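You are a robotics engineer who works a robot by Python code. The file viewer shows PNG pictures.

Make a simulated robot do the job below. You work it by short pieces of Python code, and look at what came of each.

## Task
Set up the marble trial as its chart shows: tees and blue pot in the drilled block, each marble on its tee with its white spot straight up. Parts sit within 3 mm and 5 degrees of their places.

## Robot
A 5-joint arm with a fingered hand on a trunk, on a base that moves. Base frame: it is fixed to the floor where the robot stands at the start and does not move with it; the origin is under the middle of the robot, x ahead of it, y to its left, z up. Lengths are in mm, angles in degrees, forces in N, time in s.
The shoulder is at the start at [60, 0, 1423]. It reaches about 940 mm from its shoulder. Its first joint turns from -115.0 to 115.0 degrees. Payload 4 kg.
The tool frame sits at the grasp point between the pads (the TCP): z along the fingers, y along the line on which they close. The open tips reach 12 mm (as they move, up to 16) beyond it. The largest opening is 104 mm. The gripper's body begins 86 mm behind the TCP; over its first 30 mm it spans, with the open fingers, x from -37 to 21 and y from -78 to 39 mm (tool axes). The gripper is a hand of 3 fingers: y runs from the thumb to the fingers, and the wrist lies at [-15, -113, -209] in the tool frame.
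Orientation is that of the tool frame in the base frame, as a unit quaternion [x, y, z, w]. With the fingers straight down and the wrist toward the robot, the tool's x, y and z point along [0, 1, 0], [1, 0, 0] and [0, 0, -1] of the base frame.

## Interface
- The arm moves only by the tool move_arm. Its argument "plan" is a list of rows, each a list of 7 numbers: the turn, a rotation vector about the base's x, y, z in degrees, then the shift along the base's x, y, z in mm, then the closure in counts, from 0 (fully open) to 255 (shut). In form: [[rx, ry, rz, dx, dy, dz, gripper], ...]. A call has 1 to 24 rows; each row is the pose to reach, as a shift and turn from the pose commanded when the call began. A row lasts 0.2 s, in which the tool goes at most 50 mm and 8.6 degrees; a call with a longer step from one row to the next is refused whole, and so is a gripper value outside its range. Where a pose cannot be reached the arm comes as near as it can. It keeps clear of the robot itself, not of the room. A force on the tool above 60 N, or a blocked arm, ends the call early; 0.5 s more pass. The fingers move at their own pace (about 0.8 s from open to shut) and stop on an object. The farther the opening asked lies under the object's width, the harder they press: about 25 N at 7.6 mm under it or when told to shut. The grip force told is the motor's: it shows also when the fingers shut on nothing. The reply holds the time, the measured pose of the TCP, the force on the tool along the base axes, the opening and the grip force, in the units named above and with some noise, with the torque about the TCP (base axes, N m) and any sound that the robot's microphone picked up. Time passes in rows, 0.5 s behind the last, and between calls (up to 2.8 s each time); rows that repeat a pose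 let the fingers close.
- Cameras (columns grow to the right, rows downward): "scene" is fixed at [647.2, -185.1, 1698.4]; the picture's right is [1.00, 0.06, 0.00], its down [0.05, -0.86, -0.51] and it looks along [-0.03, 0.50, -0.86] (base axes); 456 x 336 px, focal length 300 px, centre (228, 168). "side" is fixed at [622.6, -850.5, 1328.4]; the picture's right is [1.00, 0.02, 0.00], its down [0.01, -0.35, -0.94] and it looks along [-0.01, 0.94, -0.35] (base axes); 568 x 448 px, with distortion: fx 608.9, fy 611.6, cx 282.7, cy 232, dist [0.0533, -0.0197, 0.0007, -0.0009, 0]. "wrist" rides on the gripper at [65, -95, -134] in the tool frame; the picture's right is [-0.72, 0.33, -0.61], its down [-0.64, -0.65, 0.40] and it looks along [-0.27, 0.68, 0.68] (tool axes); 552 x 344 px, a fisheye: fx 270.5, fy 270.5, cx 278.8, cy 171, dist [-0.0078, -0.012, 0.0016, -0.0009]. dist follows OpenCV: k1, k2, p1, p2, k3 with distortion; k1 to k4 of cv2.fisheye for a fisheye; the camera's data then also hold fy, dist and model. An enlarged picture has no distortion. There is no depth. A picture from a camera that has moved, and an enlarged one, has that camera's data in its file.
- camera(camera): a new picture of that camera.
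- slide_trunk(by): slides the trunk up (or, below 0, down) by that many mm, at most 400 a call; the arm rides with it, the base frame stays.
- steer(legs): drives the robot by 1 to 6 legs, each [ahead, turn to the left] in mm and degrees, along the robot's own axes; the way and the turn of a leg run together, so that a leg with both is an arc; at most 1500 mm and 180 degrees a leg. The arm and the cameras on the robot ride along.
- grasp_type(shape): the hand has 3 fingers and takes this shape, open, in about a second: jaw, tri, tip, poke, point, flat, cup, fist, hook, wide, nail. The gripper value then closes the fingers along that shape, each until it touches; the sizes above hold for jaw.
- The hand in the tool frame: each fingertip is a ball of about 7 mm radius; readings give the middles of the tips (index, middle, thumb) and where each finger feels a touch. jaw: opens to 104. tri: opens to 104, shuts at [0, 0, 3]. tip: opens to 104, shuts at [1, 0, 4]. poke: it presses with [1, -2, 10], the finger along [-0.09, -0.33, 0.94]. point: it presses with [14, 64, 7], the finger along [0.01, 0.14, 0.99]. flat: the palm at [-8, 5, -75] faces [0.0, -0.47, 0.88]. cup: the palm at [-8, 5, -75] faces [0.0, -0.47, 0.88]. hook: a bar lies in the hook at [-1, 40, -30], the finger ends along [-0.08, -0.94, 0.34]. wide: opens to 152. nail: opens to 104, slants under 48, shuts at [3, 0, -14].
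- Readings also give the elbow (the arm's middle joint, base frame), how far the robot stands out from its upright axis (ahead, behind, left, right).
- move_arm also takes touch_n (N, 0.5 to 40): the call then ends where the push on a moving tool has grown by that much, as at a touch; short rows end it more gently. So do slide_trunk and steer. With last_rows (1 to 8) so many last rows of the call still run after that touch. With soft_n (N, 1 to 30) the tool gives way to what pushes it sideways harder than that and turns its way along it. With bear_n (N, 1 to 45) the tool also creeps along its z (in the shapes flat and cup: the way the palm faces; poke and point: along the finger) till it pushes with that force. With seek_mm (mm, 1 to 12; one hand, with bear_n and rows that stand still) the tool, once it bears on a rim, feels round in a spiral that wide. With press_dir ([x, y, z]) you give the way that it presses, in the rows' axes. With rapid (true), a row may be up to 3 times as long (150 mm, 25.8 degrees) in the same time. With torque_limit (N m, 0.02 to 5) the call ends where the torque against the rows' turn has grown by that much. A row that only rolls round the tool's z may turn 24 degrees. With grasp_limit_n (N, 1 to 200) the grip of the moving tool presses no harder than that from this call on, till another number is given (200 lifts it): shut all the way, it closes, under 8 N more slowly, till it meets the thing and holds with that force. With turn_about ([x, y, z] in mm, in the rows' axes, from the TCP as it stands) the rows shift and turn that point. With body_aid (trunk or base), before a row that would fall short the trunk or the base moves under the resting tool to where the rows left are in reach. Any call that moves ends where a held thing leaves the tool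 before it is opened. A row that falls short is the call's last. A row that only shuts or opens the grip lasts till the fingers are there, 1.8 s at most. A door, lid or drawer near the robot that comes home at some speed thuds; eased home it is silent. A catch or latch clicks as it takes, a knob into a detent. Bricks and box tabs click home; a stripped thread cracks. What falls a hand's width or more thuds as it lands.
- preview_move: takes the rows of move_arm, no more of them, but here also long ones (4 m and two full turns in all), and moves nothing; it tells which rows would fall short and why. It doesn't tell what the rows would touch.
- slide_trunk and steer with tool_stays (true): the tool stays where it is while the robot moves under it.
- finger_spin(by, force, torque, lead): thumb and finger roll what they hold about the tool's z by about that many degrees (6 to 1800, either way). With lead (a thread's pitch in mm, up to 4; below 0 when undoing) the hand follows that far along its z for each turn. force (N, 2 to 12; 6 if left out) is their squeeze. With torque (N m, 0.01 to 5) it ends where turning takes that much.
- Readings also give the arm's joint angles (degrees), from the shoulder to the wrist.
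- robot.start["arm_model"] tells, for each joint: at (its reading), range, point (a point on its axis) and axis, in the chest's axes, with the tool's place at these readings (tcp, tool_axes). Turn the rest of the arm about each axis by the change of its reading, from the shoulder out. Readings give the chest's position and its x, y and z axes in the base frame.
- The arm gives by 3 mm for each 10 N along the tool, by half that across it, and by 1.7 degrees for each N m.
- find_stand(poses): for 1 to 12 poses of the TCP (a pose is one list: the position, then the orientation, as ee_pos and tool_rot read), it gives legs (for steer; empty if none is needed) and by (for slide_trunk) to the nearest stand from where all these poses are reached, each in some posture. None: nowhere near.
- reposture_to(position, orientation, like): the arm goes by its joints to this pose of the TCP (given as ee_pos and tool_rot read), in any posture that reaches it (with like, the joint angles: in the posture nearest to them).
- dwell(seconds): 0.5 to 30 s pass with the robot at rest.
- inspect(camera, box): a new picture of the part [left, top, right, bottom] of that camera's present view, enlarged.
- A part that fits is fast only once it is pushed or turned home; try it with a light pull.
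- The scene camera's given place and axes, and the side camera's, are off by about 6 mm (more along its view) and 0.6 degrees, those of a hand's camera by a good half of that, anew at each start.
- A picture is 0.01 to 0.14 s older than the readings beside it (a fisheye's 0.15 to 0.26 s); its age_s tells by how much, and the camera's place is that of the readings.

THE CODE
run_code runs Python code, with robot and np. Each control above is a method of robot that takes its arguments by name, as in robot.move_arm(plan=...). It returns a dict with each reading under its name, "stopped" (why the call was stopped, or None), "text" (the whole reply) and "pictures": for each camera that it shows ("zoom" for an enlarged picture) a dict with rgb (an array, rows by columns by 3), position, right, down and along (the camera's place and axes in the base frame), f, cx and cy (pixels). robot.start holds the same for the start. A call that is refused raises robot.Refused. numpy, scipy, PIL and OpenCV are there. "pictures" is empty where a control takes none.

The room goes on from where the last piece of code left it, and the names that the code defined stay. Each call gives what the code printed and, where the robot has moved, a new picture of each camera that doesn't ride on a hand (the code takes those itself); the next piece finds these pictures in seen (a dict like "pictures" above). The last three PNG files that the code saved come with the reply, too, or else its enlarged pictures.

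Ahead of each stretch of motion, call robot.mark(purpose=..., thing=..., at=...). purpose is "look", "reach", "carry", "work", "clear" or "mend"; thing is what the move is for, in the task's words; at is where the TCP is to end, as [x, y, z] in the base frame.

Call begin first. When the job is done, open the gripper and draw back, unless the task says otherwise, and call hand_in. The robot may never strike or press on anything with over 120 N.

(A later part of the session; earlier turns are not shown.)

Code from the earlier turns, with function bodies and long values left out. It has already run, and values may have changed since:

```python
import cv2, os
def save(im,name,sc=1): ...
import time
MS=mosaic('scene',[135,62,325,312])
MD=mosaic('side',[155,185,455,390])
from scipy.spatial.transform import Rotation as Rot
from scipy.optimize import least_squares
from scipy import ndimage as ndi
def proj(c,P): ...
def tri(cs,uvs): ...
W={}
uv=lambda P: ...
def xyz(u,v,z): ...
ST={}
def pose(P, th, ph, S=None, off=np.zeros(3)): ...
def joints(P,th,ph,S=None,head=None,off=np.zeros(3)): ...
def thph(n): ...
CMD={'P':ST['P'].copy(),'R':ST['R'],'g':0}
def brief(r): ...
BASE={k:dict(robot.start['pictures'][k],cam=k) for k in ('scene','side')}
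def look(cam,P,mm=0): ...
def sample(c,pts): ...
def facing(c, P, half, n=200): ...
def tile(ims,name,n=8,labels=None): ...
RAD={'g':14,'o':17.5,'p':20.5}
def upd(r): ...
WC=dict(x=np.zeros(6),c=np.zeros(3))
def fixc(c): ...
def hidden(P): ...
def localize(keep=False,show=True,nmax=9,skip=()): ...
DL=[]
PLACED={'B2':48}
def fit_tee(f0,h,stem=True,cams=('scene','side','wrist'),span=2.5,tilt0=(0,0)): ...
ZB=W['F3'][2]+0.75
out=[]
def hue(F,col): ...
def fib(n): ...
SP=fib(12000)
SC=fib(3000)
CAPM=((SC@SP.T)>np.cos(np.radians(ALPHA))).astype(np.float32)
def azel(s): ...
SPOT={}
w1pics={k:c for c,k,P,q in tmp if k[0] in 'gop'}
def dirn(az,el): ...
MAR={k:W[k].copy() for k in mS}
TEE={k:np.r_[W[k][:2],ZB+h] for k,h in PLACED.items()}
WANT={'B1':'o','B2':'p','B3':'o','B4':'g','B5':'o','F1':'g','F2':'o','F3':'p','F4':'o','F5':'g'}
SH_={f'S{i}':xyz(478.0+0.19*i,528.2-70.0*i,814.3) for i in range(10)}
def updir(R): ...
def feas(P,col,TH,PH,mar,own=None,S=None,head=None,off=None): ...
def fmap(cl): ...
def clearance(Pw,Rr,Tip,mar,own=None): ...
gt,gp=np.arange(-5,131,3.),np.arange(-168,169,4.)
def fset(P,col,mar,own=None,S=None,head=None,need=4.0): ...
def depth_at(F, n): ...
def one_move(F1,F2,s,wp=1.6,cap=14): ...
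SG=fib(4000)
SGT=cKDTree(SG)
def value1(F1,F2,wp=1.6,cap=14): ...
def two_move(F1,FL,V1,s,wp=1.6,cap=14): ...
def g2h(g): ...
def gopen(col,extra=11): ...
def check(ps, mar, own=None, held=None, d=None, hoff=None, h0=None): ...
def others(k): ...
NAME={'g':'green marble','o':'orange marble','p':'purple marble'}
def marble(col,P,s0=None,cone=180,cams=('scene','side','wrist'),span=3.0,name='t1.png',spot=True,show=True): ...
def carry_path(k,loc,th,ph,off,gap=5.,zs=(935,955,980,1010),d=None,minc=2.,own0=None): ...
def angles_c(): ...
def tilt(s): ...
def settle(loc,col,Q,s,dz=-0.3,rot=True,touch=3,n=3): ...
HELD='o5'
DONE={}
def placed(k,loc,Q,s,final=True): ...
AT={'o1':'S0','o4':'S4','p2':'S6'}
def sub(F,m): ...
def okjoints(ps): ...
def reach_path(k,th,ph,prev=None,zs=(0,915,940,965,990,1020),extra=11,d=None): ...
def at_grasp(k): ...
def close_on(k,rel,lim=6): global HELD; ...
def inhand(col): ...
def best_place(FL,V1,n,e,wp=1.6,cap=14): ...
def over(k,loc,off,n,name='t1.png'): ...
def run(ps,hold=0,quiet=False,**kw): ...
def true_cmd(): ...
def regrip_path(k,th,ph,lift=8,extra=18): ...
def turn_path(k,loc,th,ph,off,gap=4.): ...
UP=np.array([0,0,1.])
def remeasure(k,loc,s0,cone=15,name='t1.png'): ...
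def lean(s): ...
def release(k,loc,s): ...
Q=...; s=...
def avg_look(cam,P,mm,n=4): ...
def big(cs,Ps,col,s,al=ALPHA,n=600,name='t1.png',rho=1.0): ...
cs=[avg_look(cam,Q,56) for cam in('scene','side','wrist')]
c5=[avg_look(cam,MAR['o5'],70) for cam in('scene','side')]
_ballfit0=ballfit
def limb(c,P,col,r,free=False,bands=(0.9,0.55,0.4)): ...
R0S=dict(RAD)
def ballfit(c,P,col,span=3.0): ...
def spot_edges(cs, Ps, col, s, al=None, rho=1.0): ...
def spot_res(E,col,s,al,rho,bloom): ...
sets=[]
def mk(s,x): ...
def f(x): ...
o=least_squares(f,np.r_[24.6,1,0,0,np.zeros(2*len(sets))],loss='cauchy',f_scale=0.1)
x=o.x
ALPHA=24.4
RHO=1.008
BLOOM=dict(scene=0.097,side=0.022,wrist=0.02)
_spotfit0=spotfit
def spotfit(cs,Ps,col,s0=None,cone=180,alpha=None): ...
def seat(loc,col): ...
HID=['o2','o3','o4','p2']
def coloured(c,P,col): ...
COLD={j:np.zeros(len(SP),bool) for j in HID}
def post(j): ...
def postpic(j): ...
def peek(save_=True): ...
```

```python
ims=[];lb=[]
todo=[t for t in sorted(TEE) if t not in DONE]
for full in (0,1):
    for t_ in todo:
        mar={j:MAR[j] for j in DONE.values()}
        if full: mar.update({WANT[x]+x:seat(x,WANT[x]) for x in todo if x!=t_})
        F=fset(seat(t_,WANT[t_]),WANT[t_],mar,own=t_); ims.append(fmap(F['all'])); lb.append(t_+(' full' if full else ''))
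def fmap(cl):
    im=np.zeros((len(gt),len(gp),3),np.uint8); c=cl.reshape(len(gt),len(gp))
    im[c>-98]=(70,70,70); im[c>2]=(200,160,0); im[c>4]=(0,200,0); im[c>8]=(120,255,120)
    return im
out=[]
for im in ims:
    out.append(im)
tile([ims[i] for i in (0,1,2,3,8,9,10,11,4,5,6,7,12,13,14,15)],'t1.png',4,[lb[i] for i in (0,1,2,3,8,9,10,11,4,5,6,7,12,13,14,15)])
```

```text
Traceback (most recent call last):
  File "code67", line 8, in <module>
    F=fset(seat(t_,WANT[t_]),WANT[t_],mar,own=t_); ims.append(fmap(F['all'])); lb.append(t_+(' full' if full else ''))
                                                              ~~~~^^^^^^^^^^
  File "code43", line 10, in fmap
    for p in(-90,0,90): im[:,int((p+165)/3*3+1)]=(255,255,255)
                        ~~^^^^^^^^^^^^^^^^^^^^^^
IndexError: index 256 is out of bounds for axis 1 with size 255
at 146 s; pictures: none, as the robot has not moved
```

```python
def fmap(cl):
    im=np.zeros((len(gt),len(gp),3),np.uint8); c=cl.reshape(len(gt),len(gp))
    im[c>-98]=(70,70,70); im[c>2]=(200,160,0); im[c>4]=(0,200,0); im[c>8]=(120,255,120)
    im=cv2.resize(im,None,fx=4,fy=4,interpolation=cv2.INTER_NEAREST)
    for p in(-90,0,90): im[:,int((p+168)+2)]=(255,255,255)
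    for t_ in(0,53,90): im[int((t_+5)/3*4+2)]=(255,255,255)
    return im
ims=[];lb=[]
for full in (0,1):
    for t_ in todo:
        mar={j:MAR[j] for j in DONE.values()}
        if full: mar.update({WANT[x]+x:seat(x,WANT[x]) for x in todo if x!=t_})
        F=fset(seat(t_,WANT[t_]),WANT[t_],mar,own=t_); ims.append(fmap(F['all'])); lb.append(t_+(' full' if full else ''))
od=(0,1,2,3,8,9,10,11,4,5,6,7,12,13,14,15)
tile([ims[i] for i in od],'t1.png',4,[lb[i] for i in od])
FM={j:fset(MAR[j],j[0],others(j)) for j in MAR if j not in DONE.values()}
FT={t_:fset(seat(t_,WANT[t_]),WANT[t_],MAR,own=t_) for t_ in todo}
for j in ('g1','g2','p1','o1'):
    for t_ in todo:
        if WANT[t_]==j[0]: print(j,t_,one_move(FM[j],FT[t_],SPOT[j]))
```

```text
g1 B4 {'score': -0.3, 'pick': (40.0, 36.0), 'place': (39.2, -97.5), 'dep': (12.3, 0.0)}
g1 F1 {'score': -0.3, 'pick': (40.0, 36.0), 'place': (39.2, -97.5), 'dep': (12.3, 0.0)}
g2 B4 {'score': 5.4, 'pick': (28.0, 56.0), 'place': (25.6, -63.5), 'dep': (3.5, 6.7)}
g2 F1 {'score': 5.4, 'pick': (28.0, 56.0), 'place': (25.6, -63.5), 'dep': (3.5, 6.7)}
p1 B2 {'score': 12.7, 'pick': (40.0, -64.0), 'place': (35.9, 72.1), 'dep': (8.4, 12.8)}
p1 F3 {'score': 12.7, 'pick': (40.0, -64.0), 'place': (35.9, 72.1), 'dep': (8.4, 12.8)}
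o1 B1 {'score': -0.5, 'pick': (19.0, 56.0), 'place': (17.8, -127.8), 'dep': (12.0, 0.0)}
o1 B3 {'score': 0.6, 'pick': (13.0, -80.0), 'place': (22.7, 89.9), 'dep': (3.0, 1.2)}
o1 F2 {'score': 0.6, 'pick': (13.0, -80.0), 'place': (22.7, 89.9), 'dep': (3.0, 1.2)}
o1 F4 {'score': -0.5, 'pick': (19.0, 56.0), 'place': (17.8, -127.8), 'dep': (12.0, 0.0)}
at 146 s; pictures: t1.png
```

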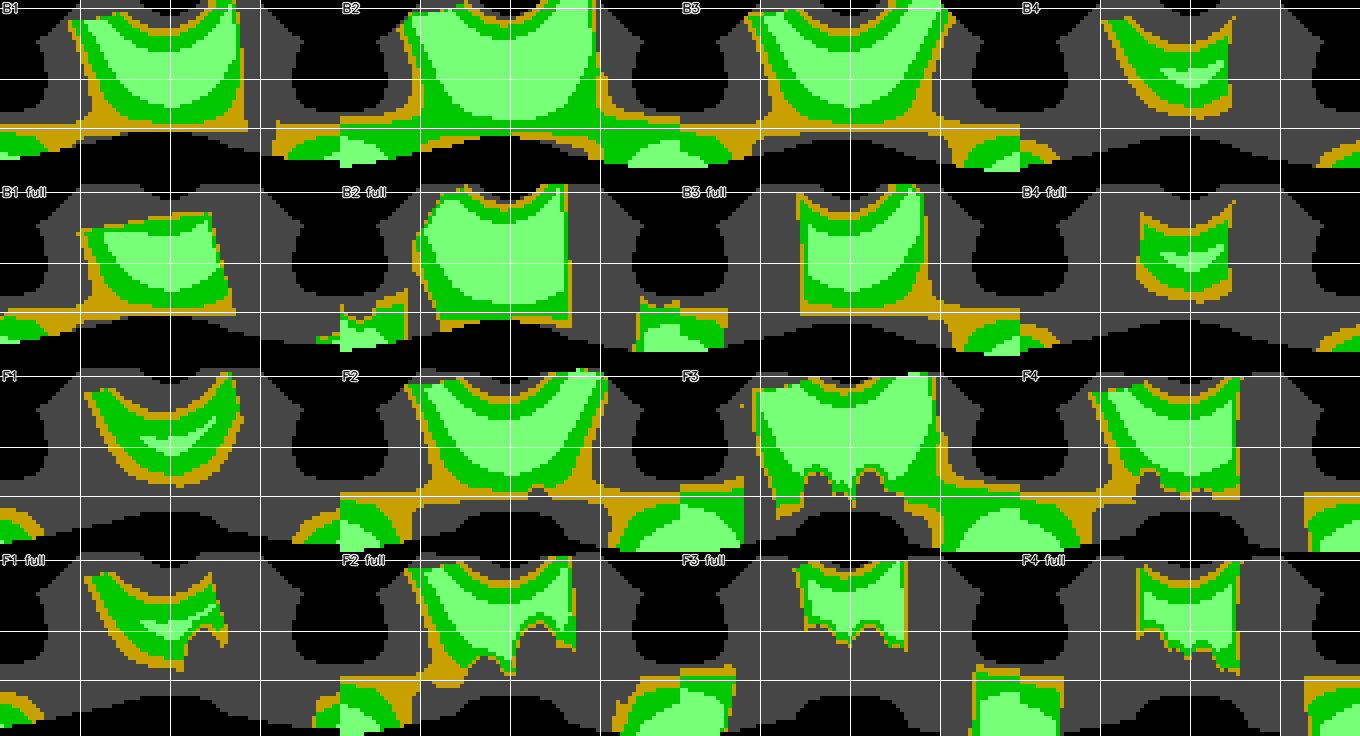

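```python
for j in ('g1','g2'):
    mar={a:P for a,P in MAR.items() if a not in(j,'o1','o2')}
    F1=fset(MAR[j],'g',mar)
    for t_,extra in (('B4',('F3','F4','F2','B1')),('F1',('F3','F4','F2','B1','B4'))):
        m2=dict(mar); m2.update({WANT[x]+x:seat(x,WANT[x]) for x in extra})
        print(j,t_,one_move(F1,fset(seat(t_,'g'),'g',m2,own=t_),SPOT[j]))
V1s={}
for L in ('B2','B3','F2'):
    FL=fset(seat(L,'o'),'o',dict(MAR,pF3=seat('F3','p')),own=L)
    for t_ in ('F4','F2','B1'):
        F2=fset(seat(t_,'o'),'o',dict(MAR,pF3=seat('F3','p')),own=t_); V1=value1(FL,F2)
        p,s2=two_move(FM['o1'],FL,V1,SPOT['o1']); print('o1 via',L,'to',t_,p,one_move(FL,F2,s2),'share of spots one grip from goal',(V1>5).mean().round(2))
```

```text
g1 B4 {'score': 3.6, 'pick': (16.0, 68.0), 'place': (51.9, -43.6), 'dep': (3.0, 4.0)}
g1 F1 {'score': 3.6, 'pick': (16.0, 68.0), 'place': (51.9, -43.6), 'dep': (3.0, 4.0)}
g2 B4 {'score': 9.8, 'pick': (22.0, 60.0), 'place': (28.4, -56.8), 'dep': (7.0, 10.0)}
g2 F1 {'score': 9.8, 'pick': (22.0, 60.0), 'place': (28.4, -56.8), 'dep': (7.0, 10.0)}
o1 via B2 to F4 {'score': 13.8, 'pick': (19.0, 60.0), 'place': (52.0, 0.0), 'dep': (11.6, 31.6), 'mid': [-119.1, -4.9]} {'score': 14.0, 'pick': (16.0, 72.0), 'place': (31.5, -34.2), 'dep': (11.5, 14.5)} share of spots one grip from goal 0.47
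o1 via B2 to F2 {'score': 14.0, 'pick': (43.0, -36.0), 'place': (52.0, 4.0), 'dep': (12.0, 31.6), 'mid': [130.0, -30.2]} {'score': 14.0, 'pick': (16.0, -80.0), 'place': (13.8, 47.5), 'dep': (12.0, 14.4)} share of spots one grip from goal 0.58
o1 via B2 to B1 {'score': 14.1, 'pick': (49.0, -16.0), 'place': (49.0, 16.0), 'dep': (14.8, 30.3), 'mid': [132.8, -41.5]} {'score': 13.4, 'pick': (13.0, -84.0), 'place': (12.3, 54.3), 'dep': (9.0, 13.5)} share of spots one grip from goal 0.61
o1 via B3 to F4 {'score': 13.8, 'pick': (22.0, 56.0), 'place': (52.0, 0.0), 'dep': (12.4, 31.6), 'mid': [-128.5, -9.4]} {'score': 14.1, 'pick': (10.0, 76.0), 'place': (33.4, -32.3), 'dep': (17.8, 16.0)} share of spots one grip from goal 0.48
o1 via B3 to F2 {'score': 14.0, 'pick': (40.0, -44.0), 'place': (52.0, 0.0), 'dep': (10.6, 31.6), 'mid': [120.2, -25.4]} {'score': 14.0, 'pick': (16.0, -76.0), 'place': (14.3, 46.3), 'dep': (9.8, 14.0)} share of spots one grip from goal 0.6
o1 via B3 to B1 {'score': 14.0, 'pick': (43.0, -36.0), 'place': (52.0, 0.0), 'dep': (12.0, 31.6), 'mid': [126.6, -32.3]} {'score': 14.0, 'pick': (19.0, -80.0), 'place': (13.9, 51.8), 'dep': (9.7, 16.1)} share of spots one grip from goal 0.62
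o1 via F2 to F4 {'score': 13.8, 'pick': (31.0, -52.0), 'place': (61.0, -8.0), 'dep': (9.0, 21.9), 'mid': [140.4, -12.5]} {'score': 13.5, 'pick': (16.0, -80.0), 'place': (25.5, 32.7), 'dep': (9.8, 13.5)} share of spots one grip from goal 0.44
o1 via F2 to F2 {'score': 14.0, 'pick': (43.0, -40.0), 'place': (52.0, 0.0), 'dep': (10.2, 30.5), 'mid': [135.4, -30.1]} {'score': 14.0, 'pick': (16.0, -80.0), 'place': (13.4, 47.3), 'dep': (9.8, 14.1)} share of spots one grip from goal 0.56
o1 via F2 to B1 {'score': 14.0, 'pick': (43.0, -36.0), 'place': (49.0, 4.0), 'dep': (12.0, 29.7), 'mid': [133.8, -31.8]} {'score': 14.0, 'pick': (16.0, -76.0), 'place': (11.6, 52.1), 'dep': (11.9, 15.0)} share of spots one grip from goal 0.59
at 146 s; pictures: none, as the robot has not moved
```

```python
for P,e,d_,dr,rd,nl in DL[-28:]: print(uv(P).round(0),e.round(0),d_.round(1),rd.round(1),nl)
k='p1'; th,ph=40,-64
DAVG=np.array([0.7,0.3,-0.3])
ps,mid=reach_path(k,th,ph,prev='g3'); assert mid>=6
robot.mark(purpose='reach',thing=NAME['p'],at=MAR[k].round(0).tolist())
r=run(ps,hold=1); rel=at_grasp(k); peek()
```

```text
[758.  69. 875.] [ 2. 53.  2.] [ 2.6 -1.   1.8] [ 0.4 -1.6 -2.1] 2
[576.  33. 836.] [-8. 53.  0.] [ 2.8 -0.8 -1.7] [ 1.5  1.  -2. ] 4
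[685. 186. 875.] [13. 53.  0.] [ 0.1 -0.1 -2.5] [ 0.5 -0.7 -2.6] 0
[685. 186. 875.] [13. 53.  0.] [ 2.2 -0.6 -0.8] [ 0.5 -0.7 -2.6] 3
[686. 186. 853.] [13. 54. -1.] [ 1.9 -0.4 -0.8] [ 3.2 -0.5 -0.7] 0
[576.  86. 845.] [-2. 53.  0.] [ 1.2 -1.9 -0.7] [ 0.9  0.3 -1.7] 2
[685. 108. 886.] [ 4. 53.  0.] [ 2.  -1.4 -0.8] [ 1.  -0.7 -2.8] 2
[684. 108. 862.] [ 5. 51. -2.] [ 2.3 -1.4  0.3] [ 0.6 -0.5 -1.5] 2
[886. 133. 882.] [10. 53. -0.] [ 1.3  0.5 -0.5] [ 1.3  0.6 -1.6] 2
[886. 132. 851.] [10. 53. -0.] [ 1.5 -0.4 -1.8] [ 0.8 -0.5 -2.7] 1
[720. -50. 894.] [-10.  53.  -0.] [ 2.4 -0.9 -1.8] [ 1.3 -0.7 -2.9] 1
[ 862. -131.  849.] [-11.  43.  16.] [1.4 0.2 0.1] [ 0.7 -0.4 -0.7] 1
[ 864. -134.  824.] [-11.  43.  16.] [ 1.   0.3 -1.8] [ 1.1 -0.3 -1.7] 0
[754.  72. 910.] [  6.   4. -60.] [ 1.2 -1.2 -1.7] [ 1.2 -1.5 -2.2] 0
[754.  72. 903.] [  6.   6. -58.] [ 1.6 -0.9 -0.7] [ 1.6 -0.9 -2.2] 0
[753.  71. 901.] [  6.   6. -58.] [ 1. -0. -1.] [ 0.4  0.5 -1.1] 0
[753.  71. 901.] [  6.   6. -58.] [ 1.1 -0.3 -1.3] [ 1.3 -0.1 -1.9] 0
[ 551. -241.  821.] [-35.  58.  12.] [ 2.  -2.5 -0.7] [ 1.4 -0.9 -2.4] 1
[ 551. -239.  821.] [-35.  58.  12.] [ 1.9 -0.8 -1.3] [ 2.1 -1.7 -1.8] 0
[680. 105. 893.] [ 1. 10. 60.] [1.1 0.2 0.3] [ 1.  -0.3 -1.5] 4
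[681. 104. 888.] [ 1. 10. 60.] [0.  0.6 0.7] [0. 0. 0.] 4
[681. 104. 888.] [ 1. 10. 60.] [0.  0.5 0.1] [ 0.1  0.  -0.4] 4
[681. 104. 887.] [ 1. 10. 60.] [ 0.9 -0.1  0.6] [ 1.  -0.6  0.1] 4
[683. 109. 888.] [  6.  61. -24.] [ 1.7 -0.3  0.3] [ 2.3  0.1 -1.6] 5
[683. 109. 888.] [  6.  61. -24.] [ 1.2  0.1 -0.4] [ 2.5  0.2 -1.3] 4
[681. 110. 890.] [  9.  30. -53.] [-0.   0.2 -0.6] [-0.   0.1 -0. ] 0
[680. 110. 885.] [  8.  32. -54.] [ 0.5 -0.7 -0.7] [ 0.1 -1.  -1.1] 0
[680. 110. 885.] [  8.  32. -54.] [ 0.6 -0.8 -0.9] [ 0.3 -1.1 -1.3] 0
reach z 919 [14. 25. 25. 17. 18. 17. 22. 23. 25. 25. 25. 25. 25. 13.  8.] 
   marbles [ 3.  6. 11. 17. 18. 17. 22. 23. 25. 25. 25. 14.  6.  3.  3.]
t 149.3 P [669.8, 724.4, 823.1] err [ 0.6 -0.4 -1.5] ang [ 42.6  40.2 -64. ] rerr [-0.17  0.17  0.08] F [0.1, -0.5, 0.2] open 50.7 gf 0.1 stop None
    fingertips: [[5.7, 32.5, 4.2], [-10.5, 33.1, 4.1], [-0.2, -33.8, 2.8]]
    joints allow a turn about the tool's z of: [0.0, 0.0]
loc ['p1'] rms 0.06 true-cmd [0.83 1.09 2.45] [-0.07  0.06  0.05] read-cmd [ 0.6 -0.4 -1.5]
p at [673.64 724.13 823.6 ] q [('scene', 0.2), ('side', 0.45), ('wrist', 0.27)] miss [0.25, 0.1, 0.1] spot [171.3  -5. ] {'score': 507, 'nin': 58, 'al': 24.2, 'rim': [11, 5, 59], 'res': 0.06}
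marble in tool [ 0.03 -1.46  5.16] wanted [-2.  -1.   3.2]
at 149 s; pictures: scene, side, t1.png, t2.png
```

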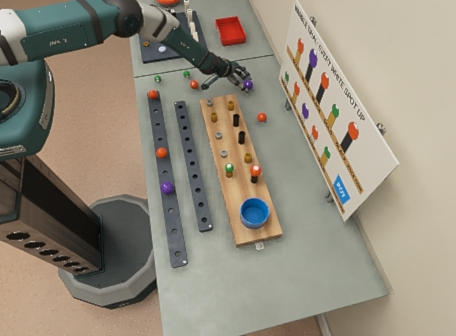

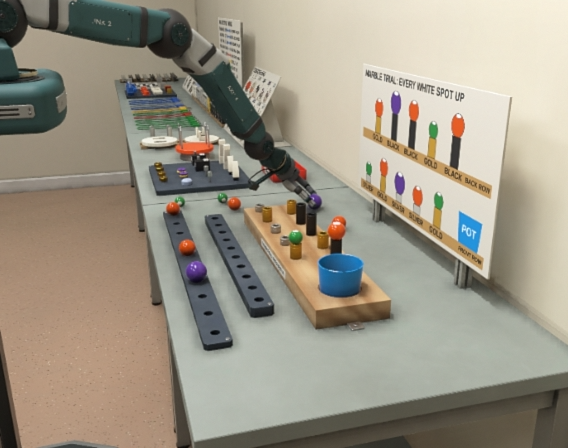

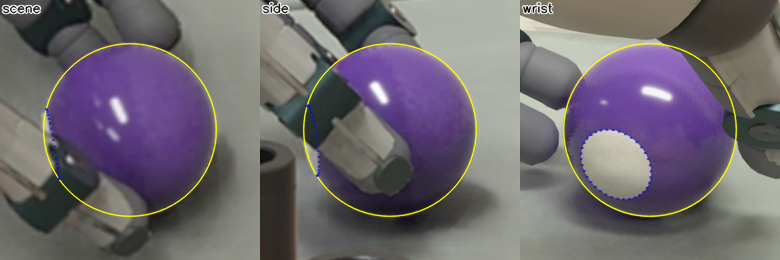

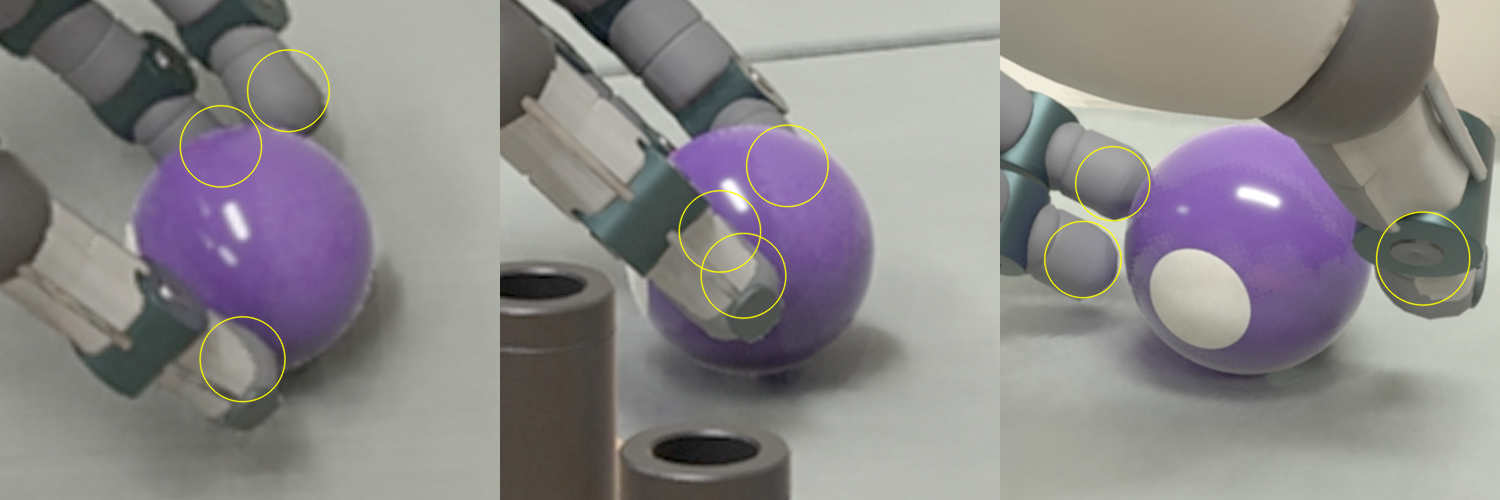

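```python
off,n=close_on(k,rel,lim=7)
F2=fset(seat('F3','p'),'p',others(k),own='F3'); th2,ph2=thph(n); dep=depth_at(F2,n[None])[0][0]; print(th2,ph2,dep); assert dep>4
DAVG=np.array([1.0,0.2,0.3])
ps,cl=carry_path(k,'F3',th2,ph2,off,gap=4,zs=(925,945,965,990))
assert cl[1:].min()>=3
robot.mark(purpose='carry',thing=NAME['p'],at=seat('F3','p').round(0).tolist())
r=run(ps,hold=1)
Q,s=over(k,'F3',off,n); peek()
```

```text
t 151.1 P [669.8, 723.1, 820.6] err [ 0.8 -0.9 -1.2] ang [ 42.5  40.2 -64. ] rerr [-0.13  0.16  0.01] F [0.2, 0.9, -0.1] open 35.5 gf 4.8 stop None
    mean force: [-0.04, 0.14, 0.02]
    fingertips: [[6.4, 24.2, 4.0], [-11.4, 25.7, 3.8], [0.2, -26.2, 2.9]]
    touch: [[4.0, 18.8, 4.7], [-8.2, 19.5, 3.6], [0.1, -22.0, 3.1]]
    joints allow a turn about the tool's z of: [0.0, 0.0]
p at [673.08 722.84 823.54] q [('scene', 0.2), ('side', 0.32), ('wrist', 0.0)] miss [0.04, 0.02, 0.76] spot [177.   -8.5] {'score': 516, 'nin': 42, 'al': 24.7, 'rim': [2, 0, 57], 'res': 0.14}
turned 7.1
in tool [-2.  -1.   3.2]
34.65220621127527 80.81274252967803 5.906609201507804
carry z 925 [ 7. 24. 25. 25. 25. 25. 25. 25. 25. 25. 25. 25. 25. 25. 25. 25. 25. 25. 24. 24. 25. 25. 25. 25. 23. 12.  7.]
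t 157.2 P [576.9, 446.4, 881.1] err [-0.5  0.5 -1.2] ang [18.9 34.8 81. ] rerr [ 0.11  0.19 -0.19] F [0.0, 0.0, -0.7] open 33.3 gf 7.0 stop None
    fingertips: [[5.8, 23.5, 3.8], [-10.9, 24.7, 3.6], [0.2, -26.2, 2.9]]
    touch: [[4.8, 17.7, 4.1], [-9.9, 18.8, 3.9], [-0.3, -21.2, 3.9]]
    joints allow a turn about the tool's z of: [30.0, 0.0]
loc ['TF2', 'g3', 'o5', 'o3'] rms 0.07 true-cmd [1.12 1.43 3.25] [ 0.15  0.18 -0.08] read-cmd [-0.5  0.5 -1.2]
p at [576.17 449.88 881.42] q [('scene', 0.02), ('side', 0.0), ('wrist', 0.42)] miss [2.9, 2.01, 0.02] spot [-110.   74.] {'score': 760, 'nin': 65, 'al': 23.6, 'rim': [75, 0, 20], 'res': 0.22}
off seat [-1.68  1.5   5.87] tilt [ -5.4 -15. ] expected (array([-56.6,  89.8]), 15.8) in tool [-3.67 -2.32  3.3 ]
at 157 s; pictures: scene, side, t1.png, t2.png, t3.png
```

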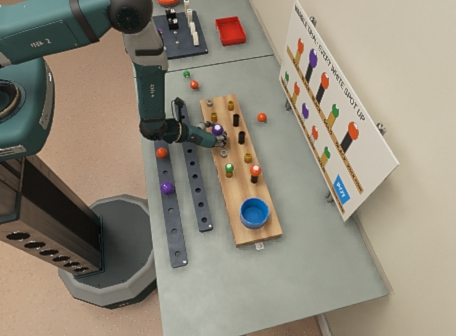

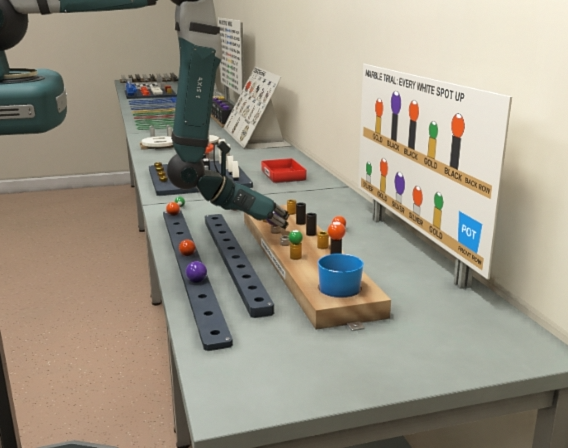

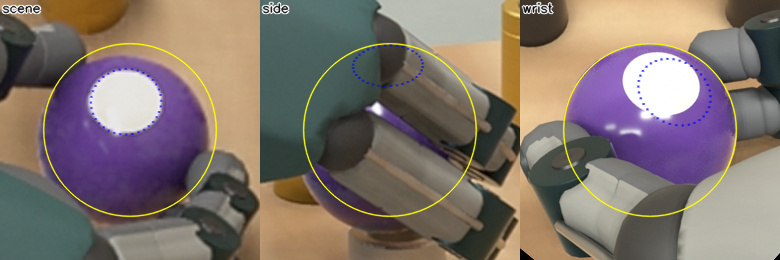

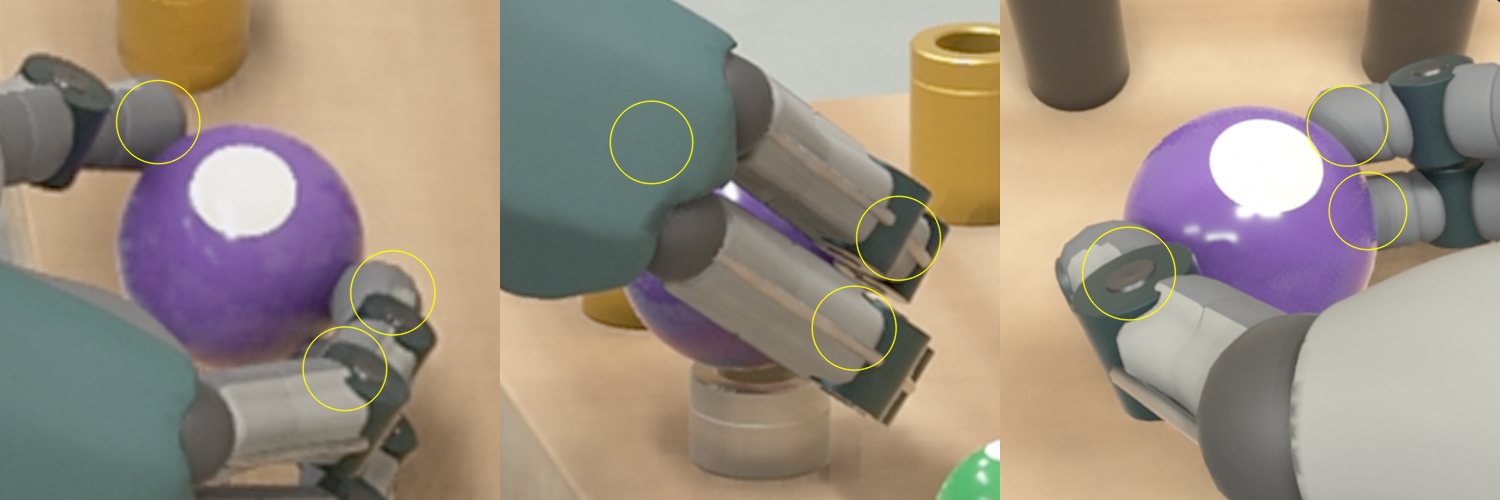

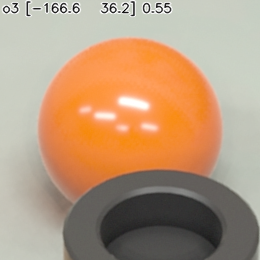

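```python
Q,s=marble('p',Q-[1,1,2.5],UP,25,span=5); print((Q-seat('F3','p')).round(2),tilt(s))
m=ST['m']
for c,P in zip(m['cs'],m['Ps']):
    s1,inf,_=spotfit([c],[P],'p',UP,25); inf.pop('seen'); print(c['cam'],tilt(s1),inf)
tile(ST['lims'][0],'t2.png',8,ST['lims'][1]); save(BASE['wrist']['rgb'],'w.png',2)
print(WC['x'],true_cmd())
```

```text
p at [575.56 448.67 879.61] q [('scene', 0.32), ('side', 0.0), ('wrist', 0.39)] miss [1.36, 0.7, 2.19] spot [-91.5  82.3] {'score': 1021, 'nin': 133, 'al': 24.6, 'rim': [90, 0, 85], 'res': 0.1}
[-2.28  0.29  4.07] [-0.2 -7.7]
scene [ 0.4 -7.4] {'score': 511, 'nin': 71, 'al': 24.9, 'rim': [90], 'res': 0.05}
side [  9.5 -22.5] {'score': 173, 'nin': 0, 'al': 24.4}
wrist [-0.6 -7.8] {'score': 482, 'nin': 64, 'al': 24.4, 'rim': [85], 'res': 0.06}
[ 1.31326439 -0.05730021  3.85265972 -0.03532843 -0.04320072  0.06564819] [ 0.9455437   0.53476098 -0.43521259]
at 157 s; pictures: scene, side, t1.png, t2.png, w.png
```

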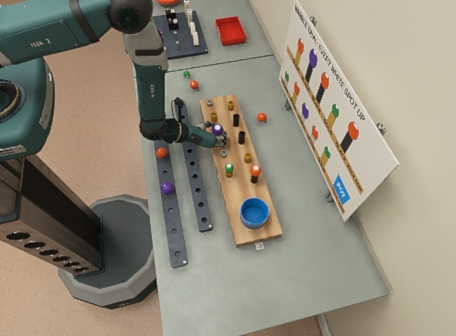

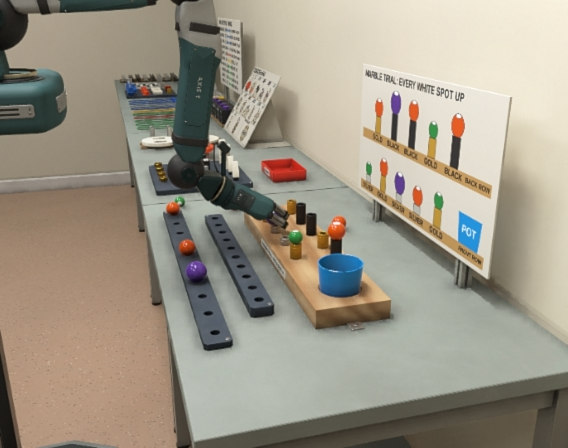

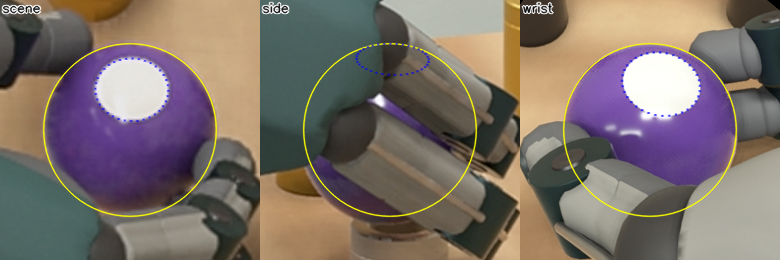

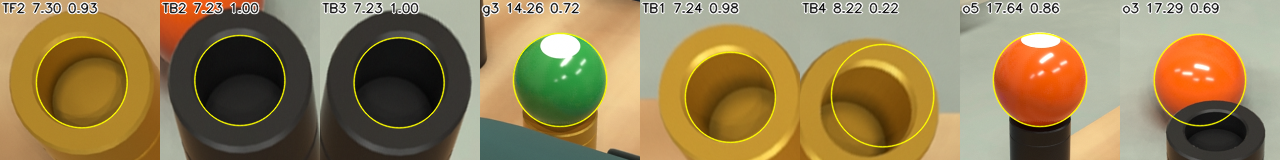

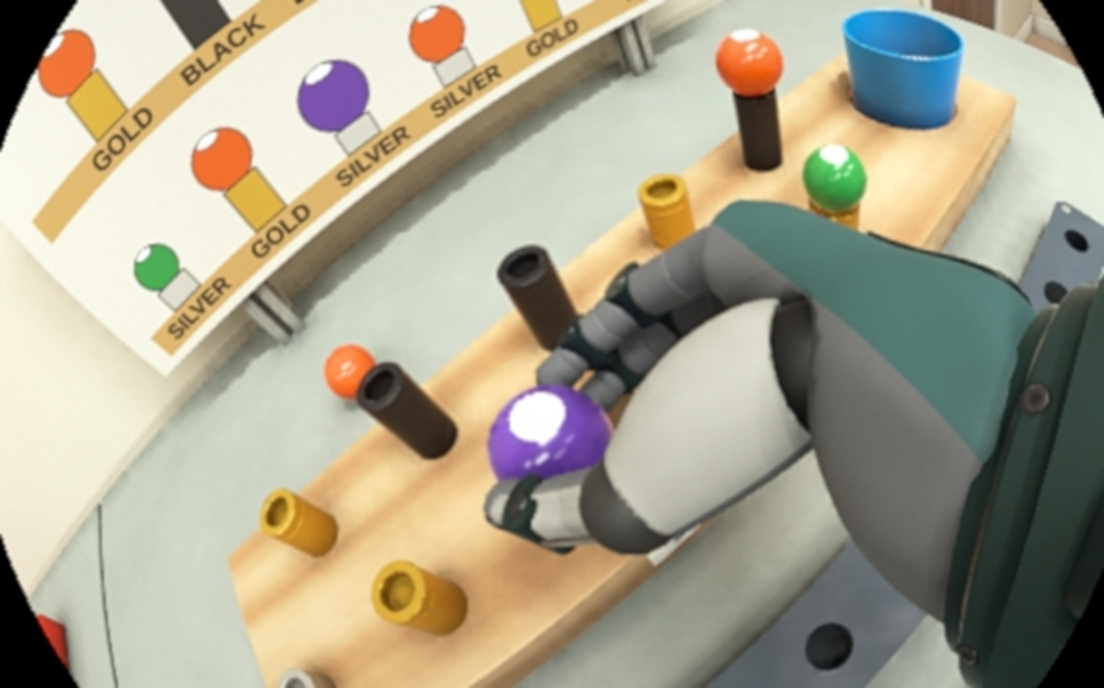

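```python
def joint_ball(cs,P,col,span=4.0,prior=0.02):
    r=RAD[col]; P=np.asarray(P,float); P0=P.copy(); a=np.linspace(0,2*np.pi,180,endpoint=False); n=np.arange(180); ccs=[fixc(c) for c in cs]
    def frame(cc,P):
        D=np.linalg.norm(P-cc['position']); d=(P-cc['position'])/D; e1=np.cross(d,UP); e1/=np.linalg.norm(e1); e2=np.cross(d,e1)
        return np.cos(a)[:,None]*e1+np.sin(a)[:,None]*e2,r/np.sqrt(1-(r/D)**2)
    g=np.arange(-span,span+.01,0.4); G=np.stack(np.meshgrid(g,g,g,indexing='ij'),-1).reshape(-1,3); sc=-prior*10*(G**2).sum(1)
    for cc in ccs:
        rad,ra=frame(cc,P); rad=rad[::2]; Hm=np.clip(cv2.GaussianBlur(hue(cc['rgb'],col),(0,0),0.8),0.0,0.6)
        def at(t):
            u=proj(cc,(P+rad*t)[None]+G[:,None]); return ndi.map_coordinates(Hm,[u[...,1].ravel(),u[...,0].ravel()],order=1).reshape(len(G),-1)
        hi,ho=at(ra-1.1),at(ra+0.6); sc+=(hi-ho).sum(1)-0.5*ho.sum(1)
    P=P+G[sc.argmax()]
    for bd in (1.0,0.6,0.45):
        Ns=[];bs=[];ws=[];cnt=[]
        for cc in ccs:
            rad,ra=frame(cc,P); t=ra+np.arange(-3,2.01,0.05); F=sample(cc,P+rad[:,None,:]*t[None,:,None]).astype(np.float32)
            F=ndi.gaussian_filter(F,(0.8,0,0),mode=('wrap','nearest','nearest')); Hh=hue(F,col)
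            inside=(Hh[:,5:30].mean(1)>0.3)&(Hh[:,35:45].mean(1)>0.1)&(Hh[:,80:].mean(1)<0.9*Hh[:,5:30].mean(1))
            gr=np.linalg.norm(np.gradient(ndi.gaussian_filter1d(F,1.5,axis=1),axis=1),axis=2)/0.05
            m=int(bd/0.05); gg=gr[:,60-m:61+m]; i=gg.argmax(1); ok=inside&(i>0)&(i<2*m)
            Ns.append(rad[ok]); bs.append((t[60-m+i]-ra)[ok]); ws.append(np.clip(gg[n,i]/60,0,1)[ok]**1.5); cnt.append(int(ok.sum()))
        N,b,w=np.vstack(Ns),np.concatenate(bs),np.concatenate(ws)
        o=least_squares(lambda x:np.r_[(N@x-b)*w,x*0.05],np.zeros(3),loss='cauchy',f_scale=0.07); P=P+o.x
    inl=np.abs(N@o.x-b)<0.2; info=np.linalg.eigvalsh((N*w[:,None])[inl].T@(N*w[:,None])[inl])[0]
    return P,round(float(info),1),cnt
def fixed_ball(col,P,span=4.0,name='t1.png',s=None):
    cs=[look(cam,P,RAD[col]*4) for cam in('scene','side')]; Q,info,cnt=joint_ball(cs,P,col,span)
    if name: big(cs,[Q,Q],col,UP if s is None else s,n=420,name=name)
    return Q,info,cnt,cs
Qf,info,cnt,_=fixed_ball('p',Q,s=s); print(Qf-seat('F3','p'),info,cnt)
for rep in range(2):
    d=localize(skip=['TF3']); print(ST['Pv']+ST['Rv'].apply([-3.67,-2.32,3.3])-Qf)
```

```text
[-3.20015648  0.94298438  1.47395953] 0.4 [93, 6]
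loc ['TF2', 'g3', 'o5', 'o3'] rms 0.07 true-cmd [1.12 1.43 3.25] [ 0.15  0.18 -0.08] read-cmd [-0.5  0.5 -1.2]
[1.50339144 0.55834567 4.39010005]
loc ['TF2', 'g3', 'o5', 'o3'] rms 0.07 true-cmd [1.13 1.43 3.24] [ 0.15  0.18 -0.08] read-cmd [-0.5  0.5 -1.2]
[1.50783216 0.56202135 4.38307582]
at 157 s; pictures: t1.png
```

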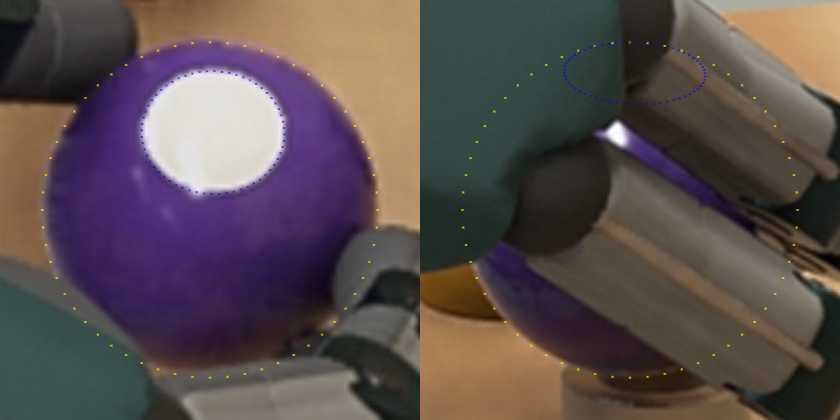

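```python
r=upd(robot.dwell(seconds=0.5)); brief(r)
d=localize(skip=['TF3']); print(WC['x'])
Qf,info,cnt,_=fixed_ball('p',Qf,s=s,span=2); print(Qf-seat('F3','p'),info,cnt)
print(ST['Pv']+ST['Rv'].apply([-3.67,-2.32,3.3])-Qf)
```

```text
t 157.7 P [577.3, 446.4, 881.4] err [-0.1  0.5 -0.9] ang [19.1 34.7 80.9] rerr [0.06 0.08 0.03] F [0.2, 1.0, -1.7] open 33.3 gf 7.1 stop None
    mean force: [-0.04, -0.17, -0.42]
    fingertips: [[5.8, 23.5, 3.8], [-10.9, 24.7, 3.6], [0.2, -26.2, 2.9]]
    touch: [[4.4, 18.0, 3.8], [-10.4, 19.3, 3.9], [0.0, -21.1, 4.8]]
loc ['TF2', 'TB2', 'TB3', 'g3', 'TB1', 'TB4', 'o5', 'o3'] rms 0.11 true-cmd [ 0.09  0.52 -0.32] [ 0.08  0.27 -0.  ] read-cmd [-0.1  0.5 -0.9]
[ 0.24268063 -1.02931668  0.27151884 -0.03667321  0.07883236  0.11792036]
[-2.87738989  1.05994042  1.60028768] 0.4 [86, 7]
[ 0.13686981 -0.47361365  0.69997221]
at 158 s; pictures: scene, side, t1.png
```

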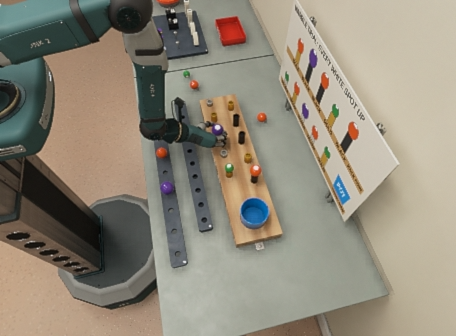

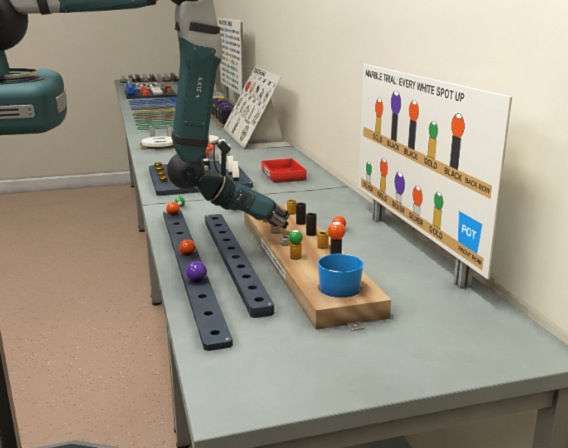

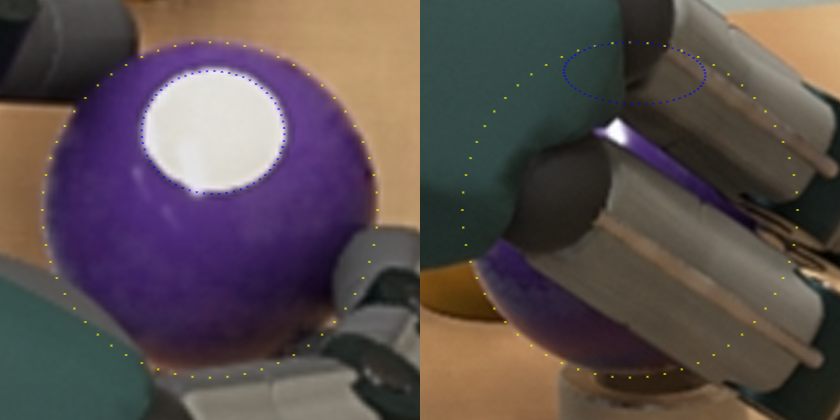

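```python
def settle(loc,col,Q,s,dz=-0.9,rot=True,touch=3.0,aim=None):
    d=ST['d']; off=CMD['R'].inv().apply(Q-d-CMD['P']); e=angles_c()
    Rc=CMD['R'] if aim is None else Rot.align_vectors([aim],[UP])[0]
    th,ph=thph(CMD['R'].inv().apply(s)) if rot else e[1:]
    tgt=seat(loc,col); ps=[]; R1=pose(tgt-d,th,ph,off=off)[1]; ang=np.degrees((R1*CMD['R'].inv()).magnitude()); n=max(1,int(np.ceil(ang/5)))
    zh=min(Q[2],max(tgt[2]+2.0,(Q[2]+tgt[2])/2))
    seq=[(Q*(1-t)+np.r_[tgt[:2],zh]*t,e[1]*(1-t)+th*t,e[2]*(1-t)+ph*t) for t in np.arange(1,n+1)/n]
    if ang>2.5 or np.linalg.norm((Q-tgt)[:2])>1.5: seq.append(seq[-1])
    seq+=[(np.r_[tgt[:2],tgt[2]+dz],th,ph)]
    for P,a_,b_ in seq:
        T,R,_=pose(P-d,a_,b_,off=off); ps.append((T,R,255,joints(P-d,a_,b_,off=off)))
    cl=check(ps,others(HELD),own=loc,d=d,held=col,hoff=off); print('to',round(th,1),round(ph,1),cl); assert cl.min()>=0
    return run(ps+[ps[-1]]*2,touch_n=touch)
def remeasure(k,loc,s0,cone=15,name='t1.png',P=None,span=2.5,seated=False):
    col=k[0]; d=localize(skip=['T'+loc],show=False); nl=DL[-1][5]; P=seat(loc,col) if P is None else P
    cs=[look(cam,P,RAD[col]*4) for cam in('scene','side','wrist')]
    Q,info,cnt=joint_ball(cs[:2],P,col,span)
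    if info<2 and nl>=3: Q,info,cnt=joint_ball(cs,Q,col,1.6)
    if info<1 and seated:
        C=fixc(cs[0])['position']; Q=C+(Q-C)*(seat(loc,col)[2]-C[2])/(Q[2]-C[2])
    Ps=[Q,Q]; fw=ballfit(cs[2],Q,col,3.0); use=[i for i in(0,1) if cnt[i]>25]
    if fw[1]>0.2: use.append(2)
    Ps.append(fw[0]); C=fixc(cs[2])['position']; Ps[2]=C+(fw[0]-C)*np.linalg.norm(Q-C)/np.linalg.norm(fw[0]-C)
    if not use: use=[0,1,2]
    s,inf,_=spotfit([cs[i] for i in use],[Ps[i] for i in use],col,s0,cone); inf.pop('seen'); each={}
    for i in use:
        s1,i1,_=spotfit([cs[i]],[Ps[i]],col,s,8)
        if sum(i1.get('rim',[0]))>25: each[cs[i]['cam']]=tilt(s1).tolist()
    ST['m']=dict(cs=cs,fs=[(Q,0),(Q,0),fw],Ps=Ps,inf=inf)
    big(cs,Ps,col,s,n=420,name=name)
    print('   ',k,'on',loc,'off seat',(Q-seat(loc,col)).round(2),'info',info,cnt,'wrist miss %.1f q %.2f'%(np.linalg.norm(Ps[2]-Q),fw[1]),'marks',nl,'\n      tilt',tilt(s),'azel',azel(s),inf,each)
    return Q,s
def after_roll(Q,s,loc,col):
    # lean to expect once the marble has rolled to the middle of its cup
    dlt=(seat(loc,col)-Q)*[1,1,0]/np.sqrt(RAD[col]**2-49); q=s+dlt; return q/np.linalg.norm(q)
def release(k,loc,s):
    robot.mark(purpose='clear',thing=NAME[k[0]],at=CMD['P'].round(0).tolist())
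    run([(CMD['P'],CMD['R'],gopen(k[0]))],quiet=True)
    Q,s=remeasure(k,loc,s,20,name='t2.png',seated=True); return Q,s
r=settle('F3','p',Qf,s)
Q,s=remeasure(k,'F3',UP,seated=True); print(tilt(after_roll(Q,s,'F3','p')))
```

```text
to 34.8 71.4 [4. 4. 4. 2.]
t 159.1 P [581.3, 445.5, 879.3] err [ 1.  -0.2 -1. ] ang [18.8 34.8 71.8] rerr [ 0.31  0.13 -0.2 ] F [0.3, 0.9, 0.2] open 33.3 gf 7.4 stop None
    mean force: [0.06, 0.14, 0.28]
    fingertips: [[5.8, 23.5, 3.8], [-10.9, 24.7, 3.6], [0.2, -26.2, 2.9]]
    touch: [[4.7, 18.4, 4.2], [-10.9, 18.4, 3.9], [0.0, -21.7, 4.2]]
    joints allow a turn about the tool's z of: [0.0, 0.0]
    p1 on F3 off seat [ 0.13 -0.48  0.36] info 10.0 [67, 22, 87] wrist miss 0.1 q 0.35 marks 7 
      tilt [1.1 0.2] azel [10.5 88.8] {'score': 960, 'nin': 126, 'al': 24.6, 'rim': [82, 81], 'res': 0.06} {'scene': [1.2, 0.0], 'wrist': [1.0, 0.4]}
[1.2 1.7]
at 159 s; pictures: scene, side, t1.png
```

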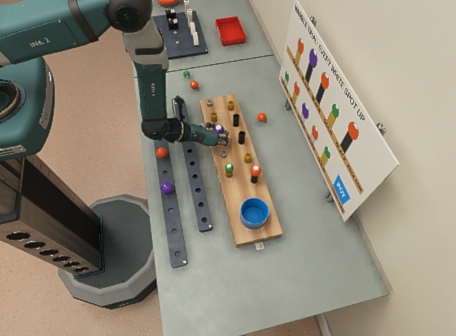

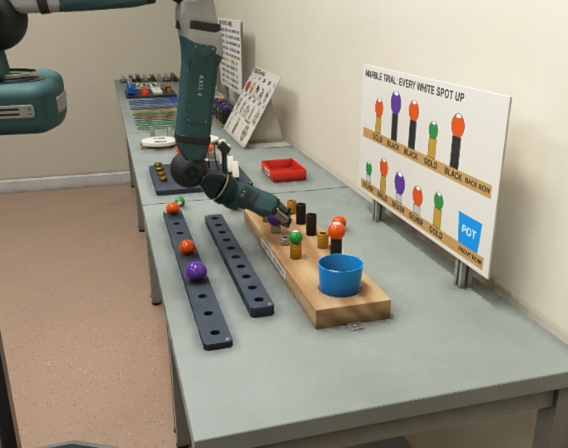

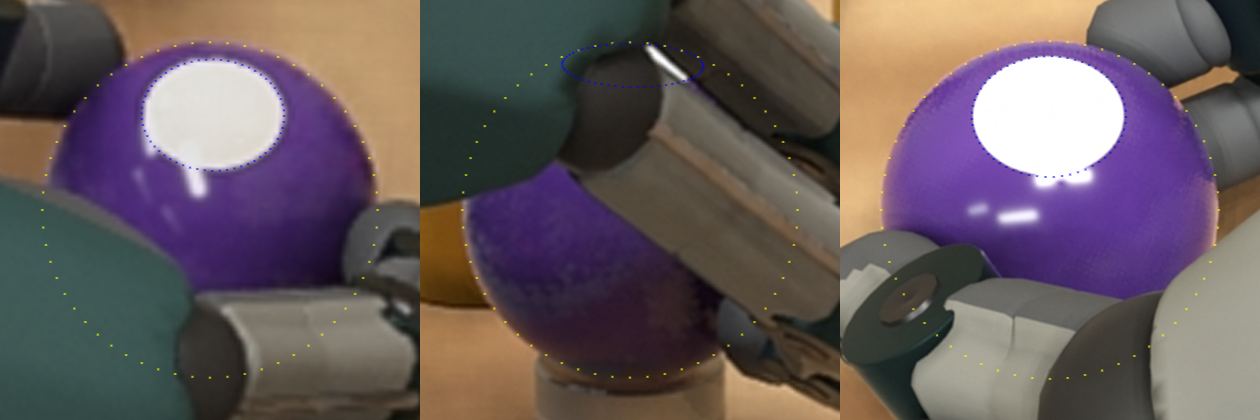

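```python
Q,s=release(k,'F3',s); print(lean(s))
```

```text
p1 on F3 off seat [-0.   -0.13  0.11] info 10.5 [65, 25, 101] wrist miss 0.0 q 0.37 marks 7 
      tilt [1.3 1.3] azel [44.4 88.1] {'score': 913, 'nin': 126, 'al': 24.6, 'rim': [81, 81], 'res': 0.06} {'scene': [1.4, 1.4], 'wrist': [1.3, 1.3]}
1.853102148060931
at 160 s; pictures: scene, side, t2.png
```

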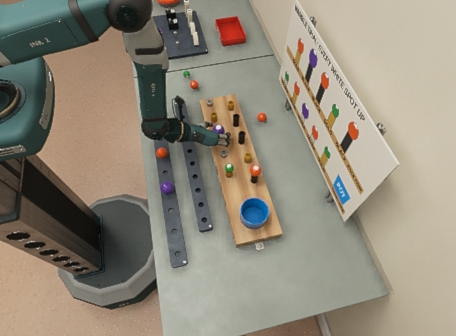

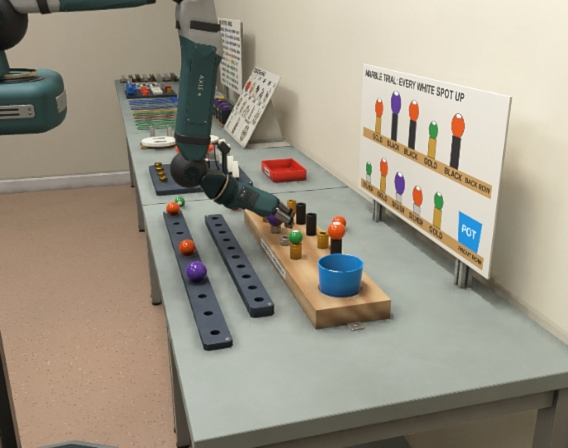

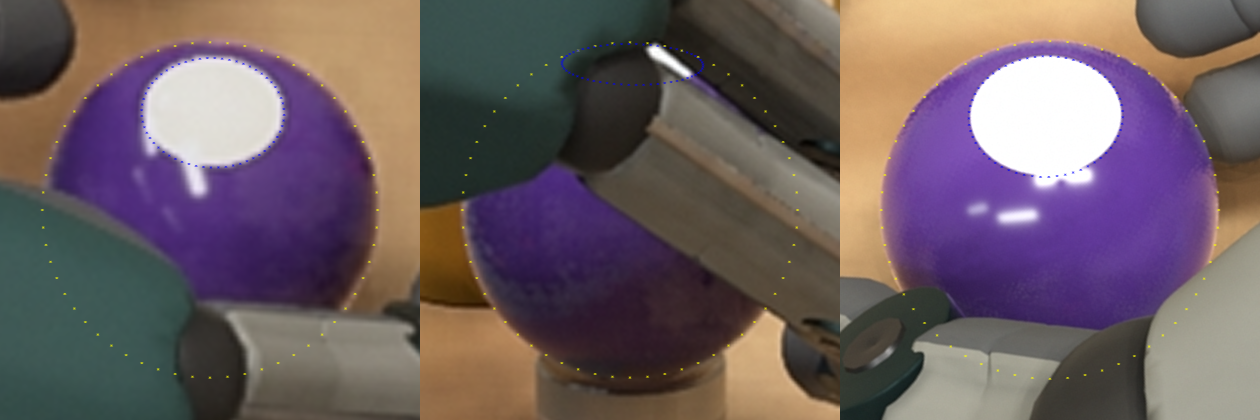

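```python
placed('p1','F3',Q,s)
DAVG=np.array([0.9,0.0,-0.8])
def v2_of(FL,V1,wp=1.6,cap=14):
    s2=np.einsum('mij,nj->nmi',FL['M'],SG); v=V1[SGT.query(s2.reshape(-1,3))[1]].reshape(s2.shape[:2])
    return (np.minimum(np.minimum(FL['dep'][None]*wp,cap),v)-3*(FL['th'][None]>90)).max(1)
def blind(k,finals,mids,show=6):
    col=k[0]; mar=others(k); F1=fset(MAR[k],col,mar,own=AT.get(k)); FF={t:fset(seat(t,col),col,mar,own=t) for t in set(finals)|set(mids)}
    V0=np.max([depth_at(FF[t],SG)[0] for t in finals],0); VV={(L,t):value1(FF[L],FF[t]) for L in mids for t in finals}
    V2=np.max([v2_of(sub(FF[L],np.arange(len(FF[L]['th']))%2==0),np.max([VV[L,t] for t in finals],0)) for L in mids],0)
    H=SC[post(k)]; G=sub(F1,(F1['dep']>=6)&(F1['th']<90)); ii=SGT.query(np.einsum('nji,hj->nhi',G['M'],H).reshape(-1,3))[1].reshape(len(G['th']),-1)
    moves=np.where(V0[ii]>5,1,np.where(V2[ii]>7,2,3)).mean(1)
    for i in np.argsort(moves)[:show]: print(G['th'][i],G['ph'][i],'dep',G['dep'][i].round(1),'mean grips',moves[i].round(2))
    return dict(F1=F1,FF=FF,VV=VV,V0=V0,V2=V2,G=G,moves=moves,finals=finals,mids=mids)
t=time.time(); PL=blind('o2',['F2','B1'],['B2','B3','F2']); print(time.time()-t,(PL['V2']>7).mean())
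G=PL['G']
for ph_ in (-60,-40,-20,0,20,40,60):
    m=np.flatnonzero(G['ph']==ph_)
    if len(m): i=m[PL['moves'][m].argmin()]; print(ph_,G['th'][i],PL['moves'][i].round(2))
```

```text
64.0 -4.0 dep 7.6 mean grips 2.05
64.0 8.0 dep 6.7 mean grips 2.06
64.0 4.0 dep 7.6 mean grips 2.06
64.0 -8.0 dep 6.7 mean grips 2.06
61.0 -4.0 dep 10.2 mean grips 2.06
64.0 0.0 dep 8.6 mean grips 2.06
27.983524799346924 0.96675
-60 37.0 2.09
-40 34.0 2.09
-20 61.0 2.07
0 64.0 2.06
20 61.0 2.07
40 37.0 2.09
60 22.0 2.09
at 160 s; pictures: none, as the robot has not moved
```

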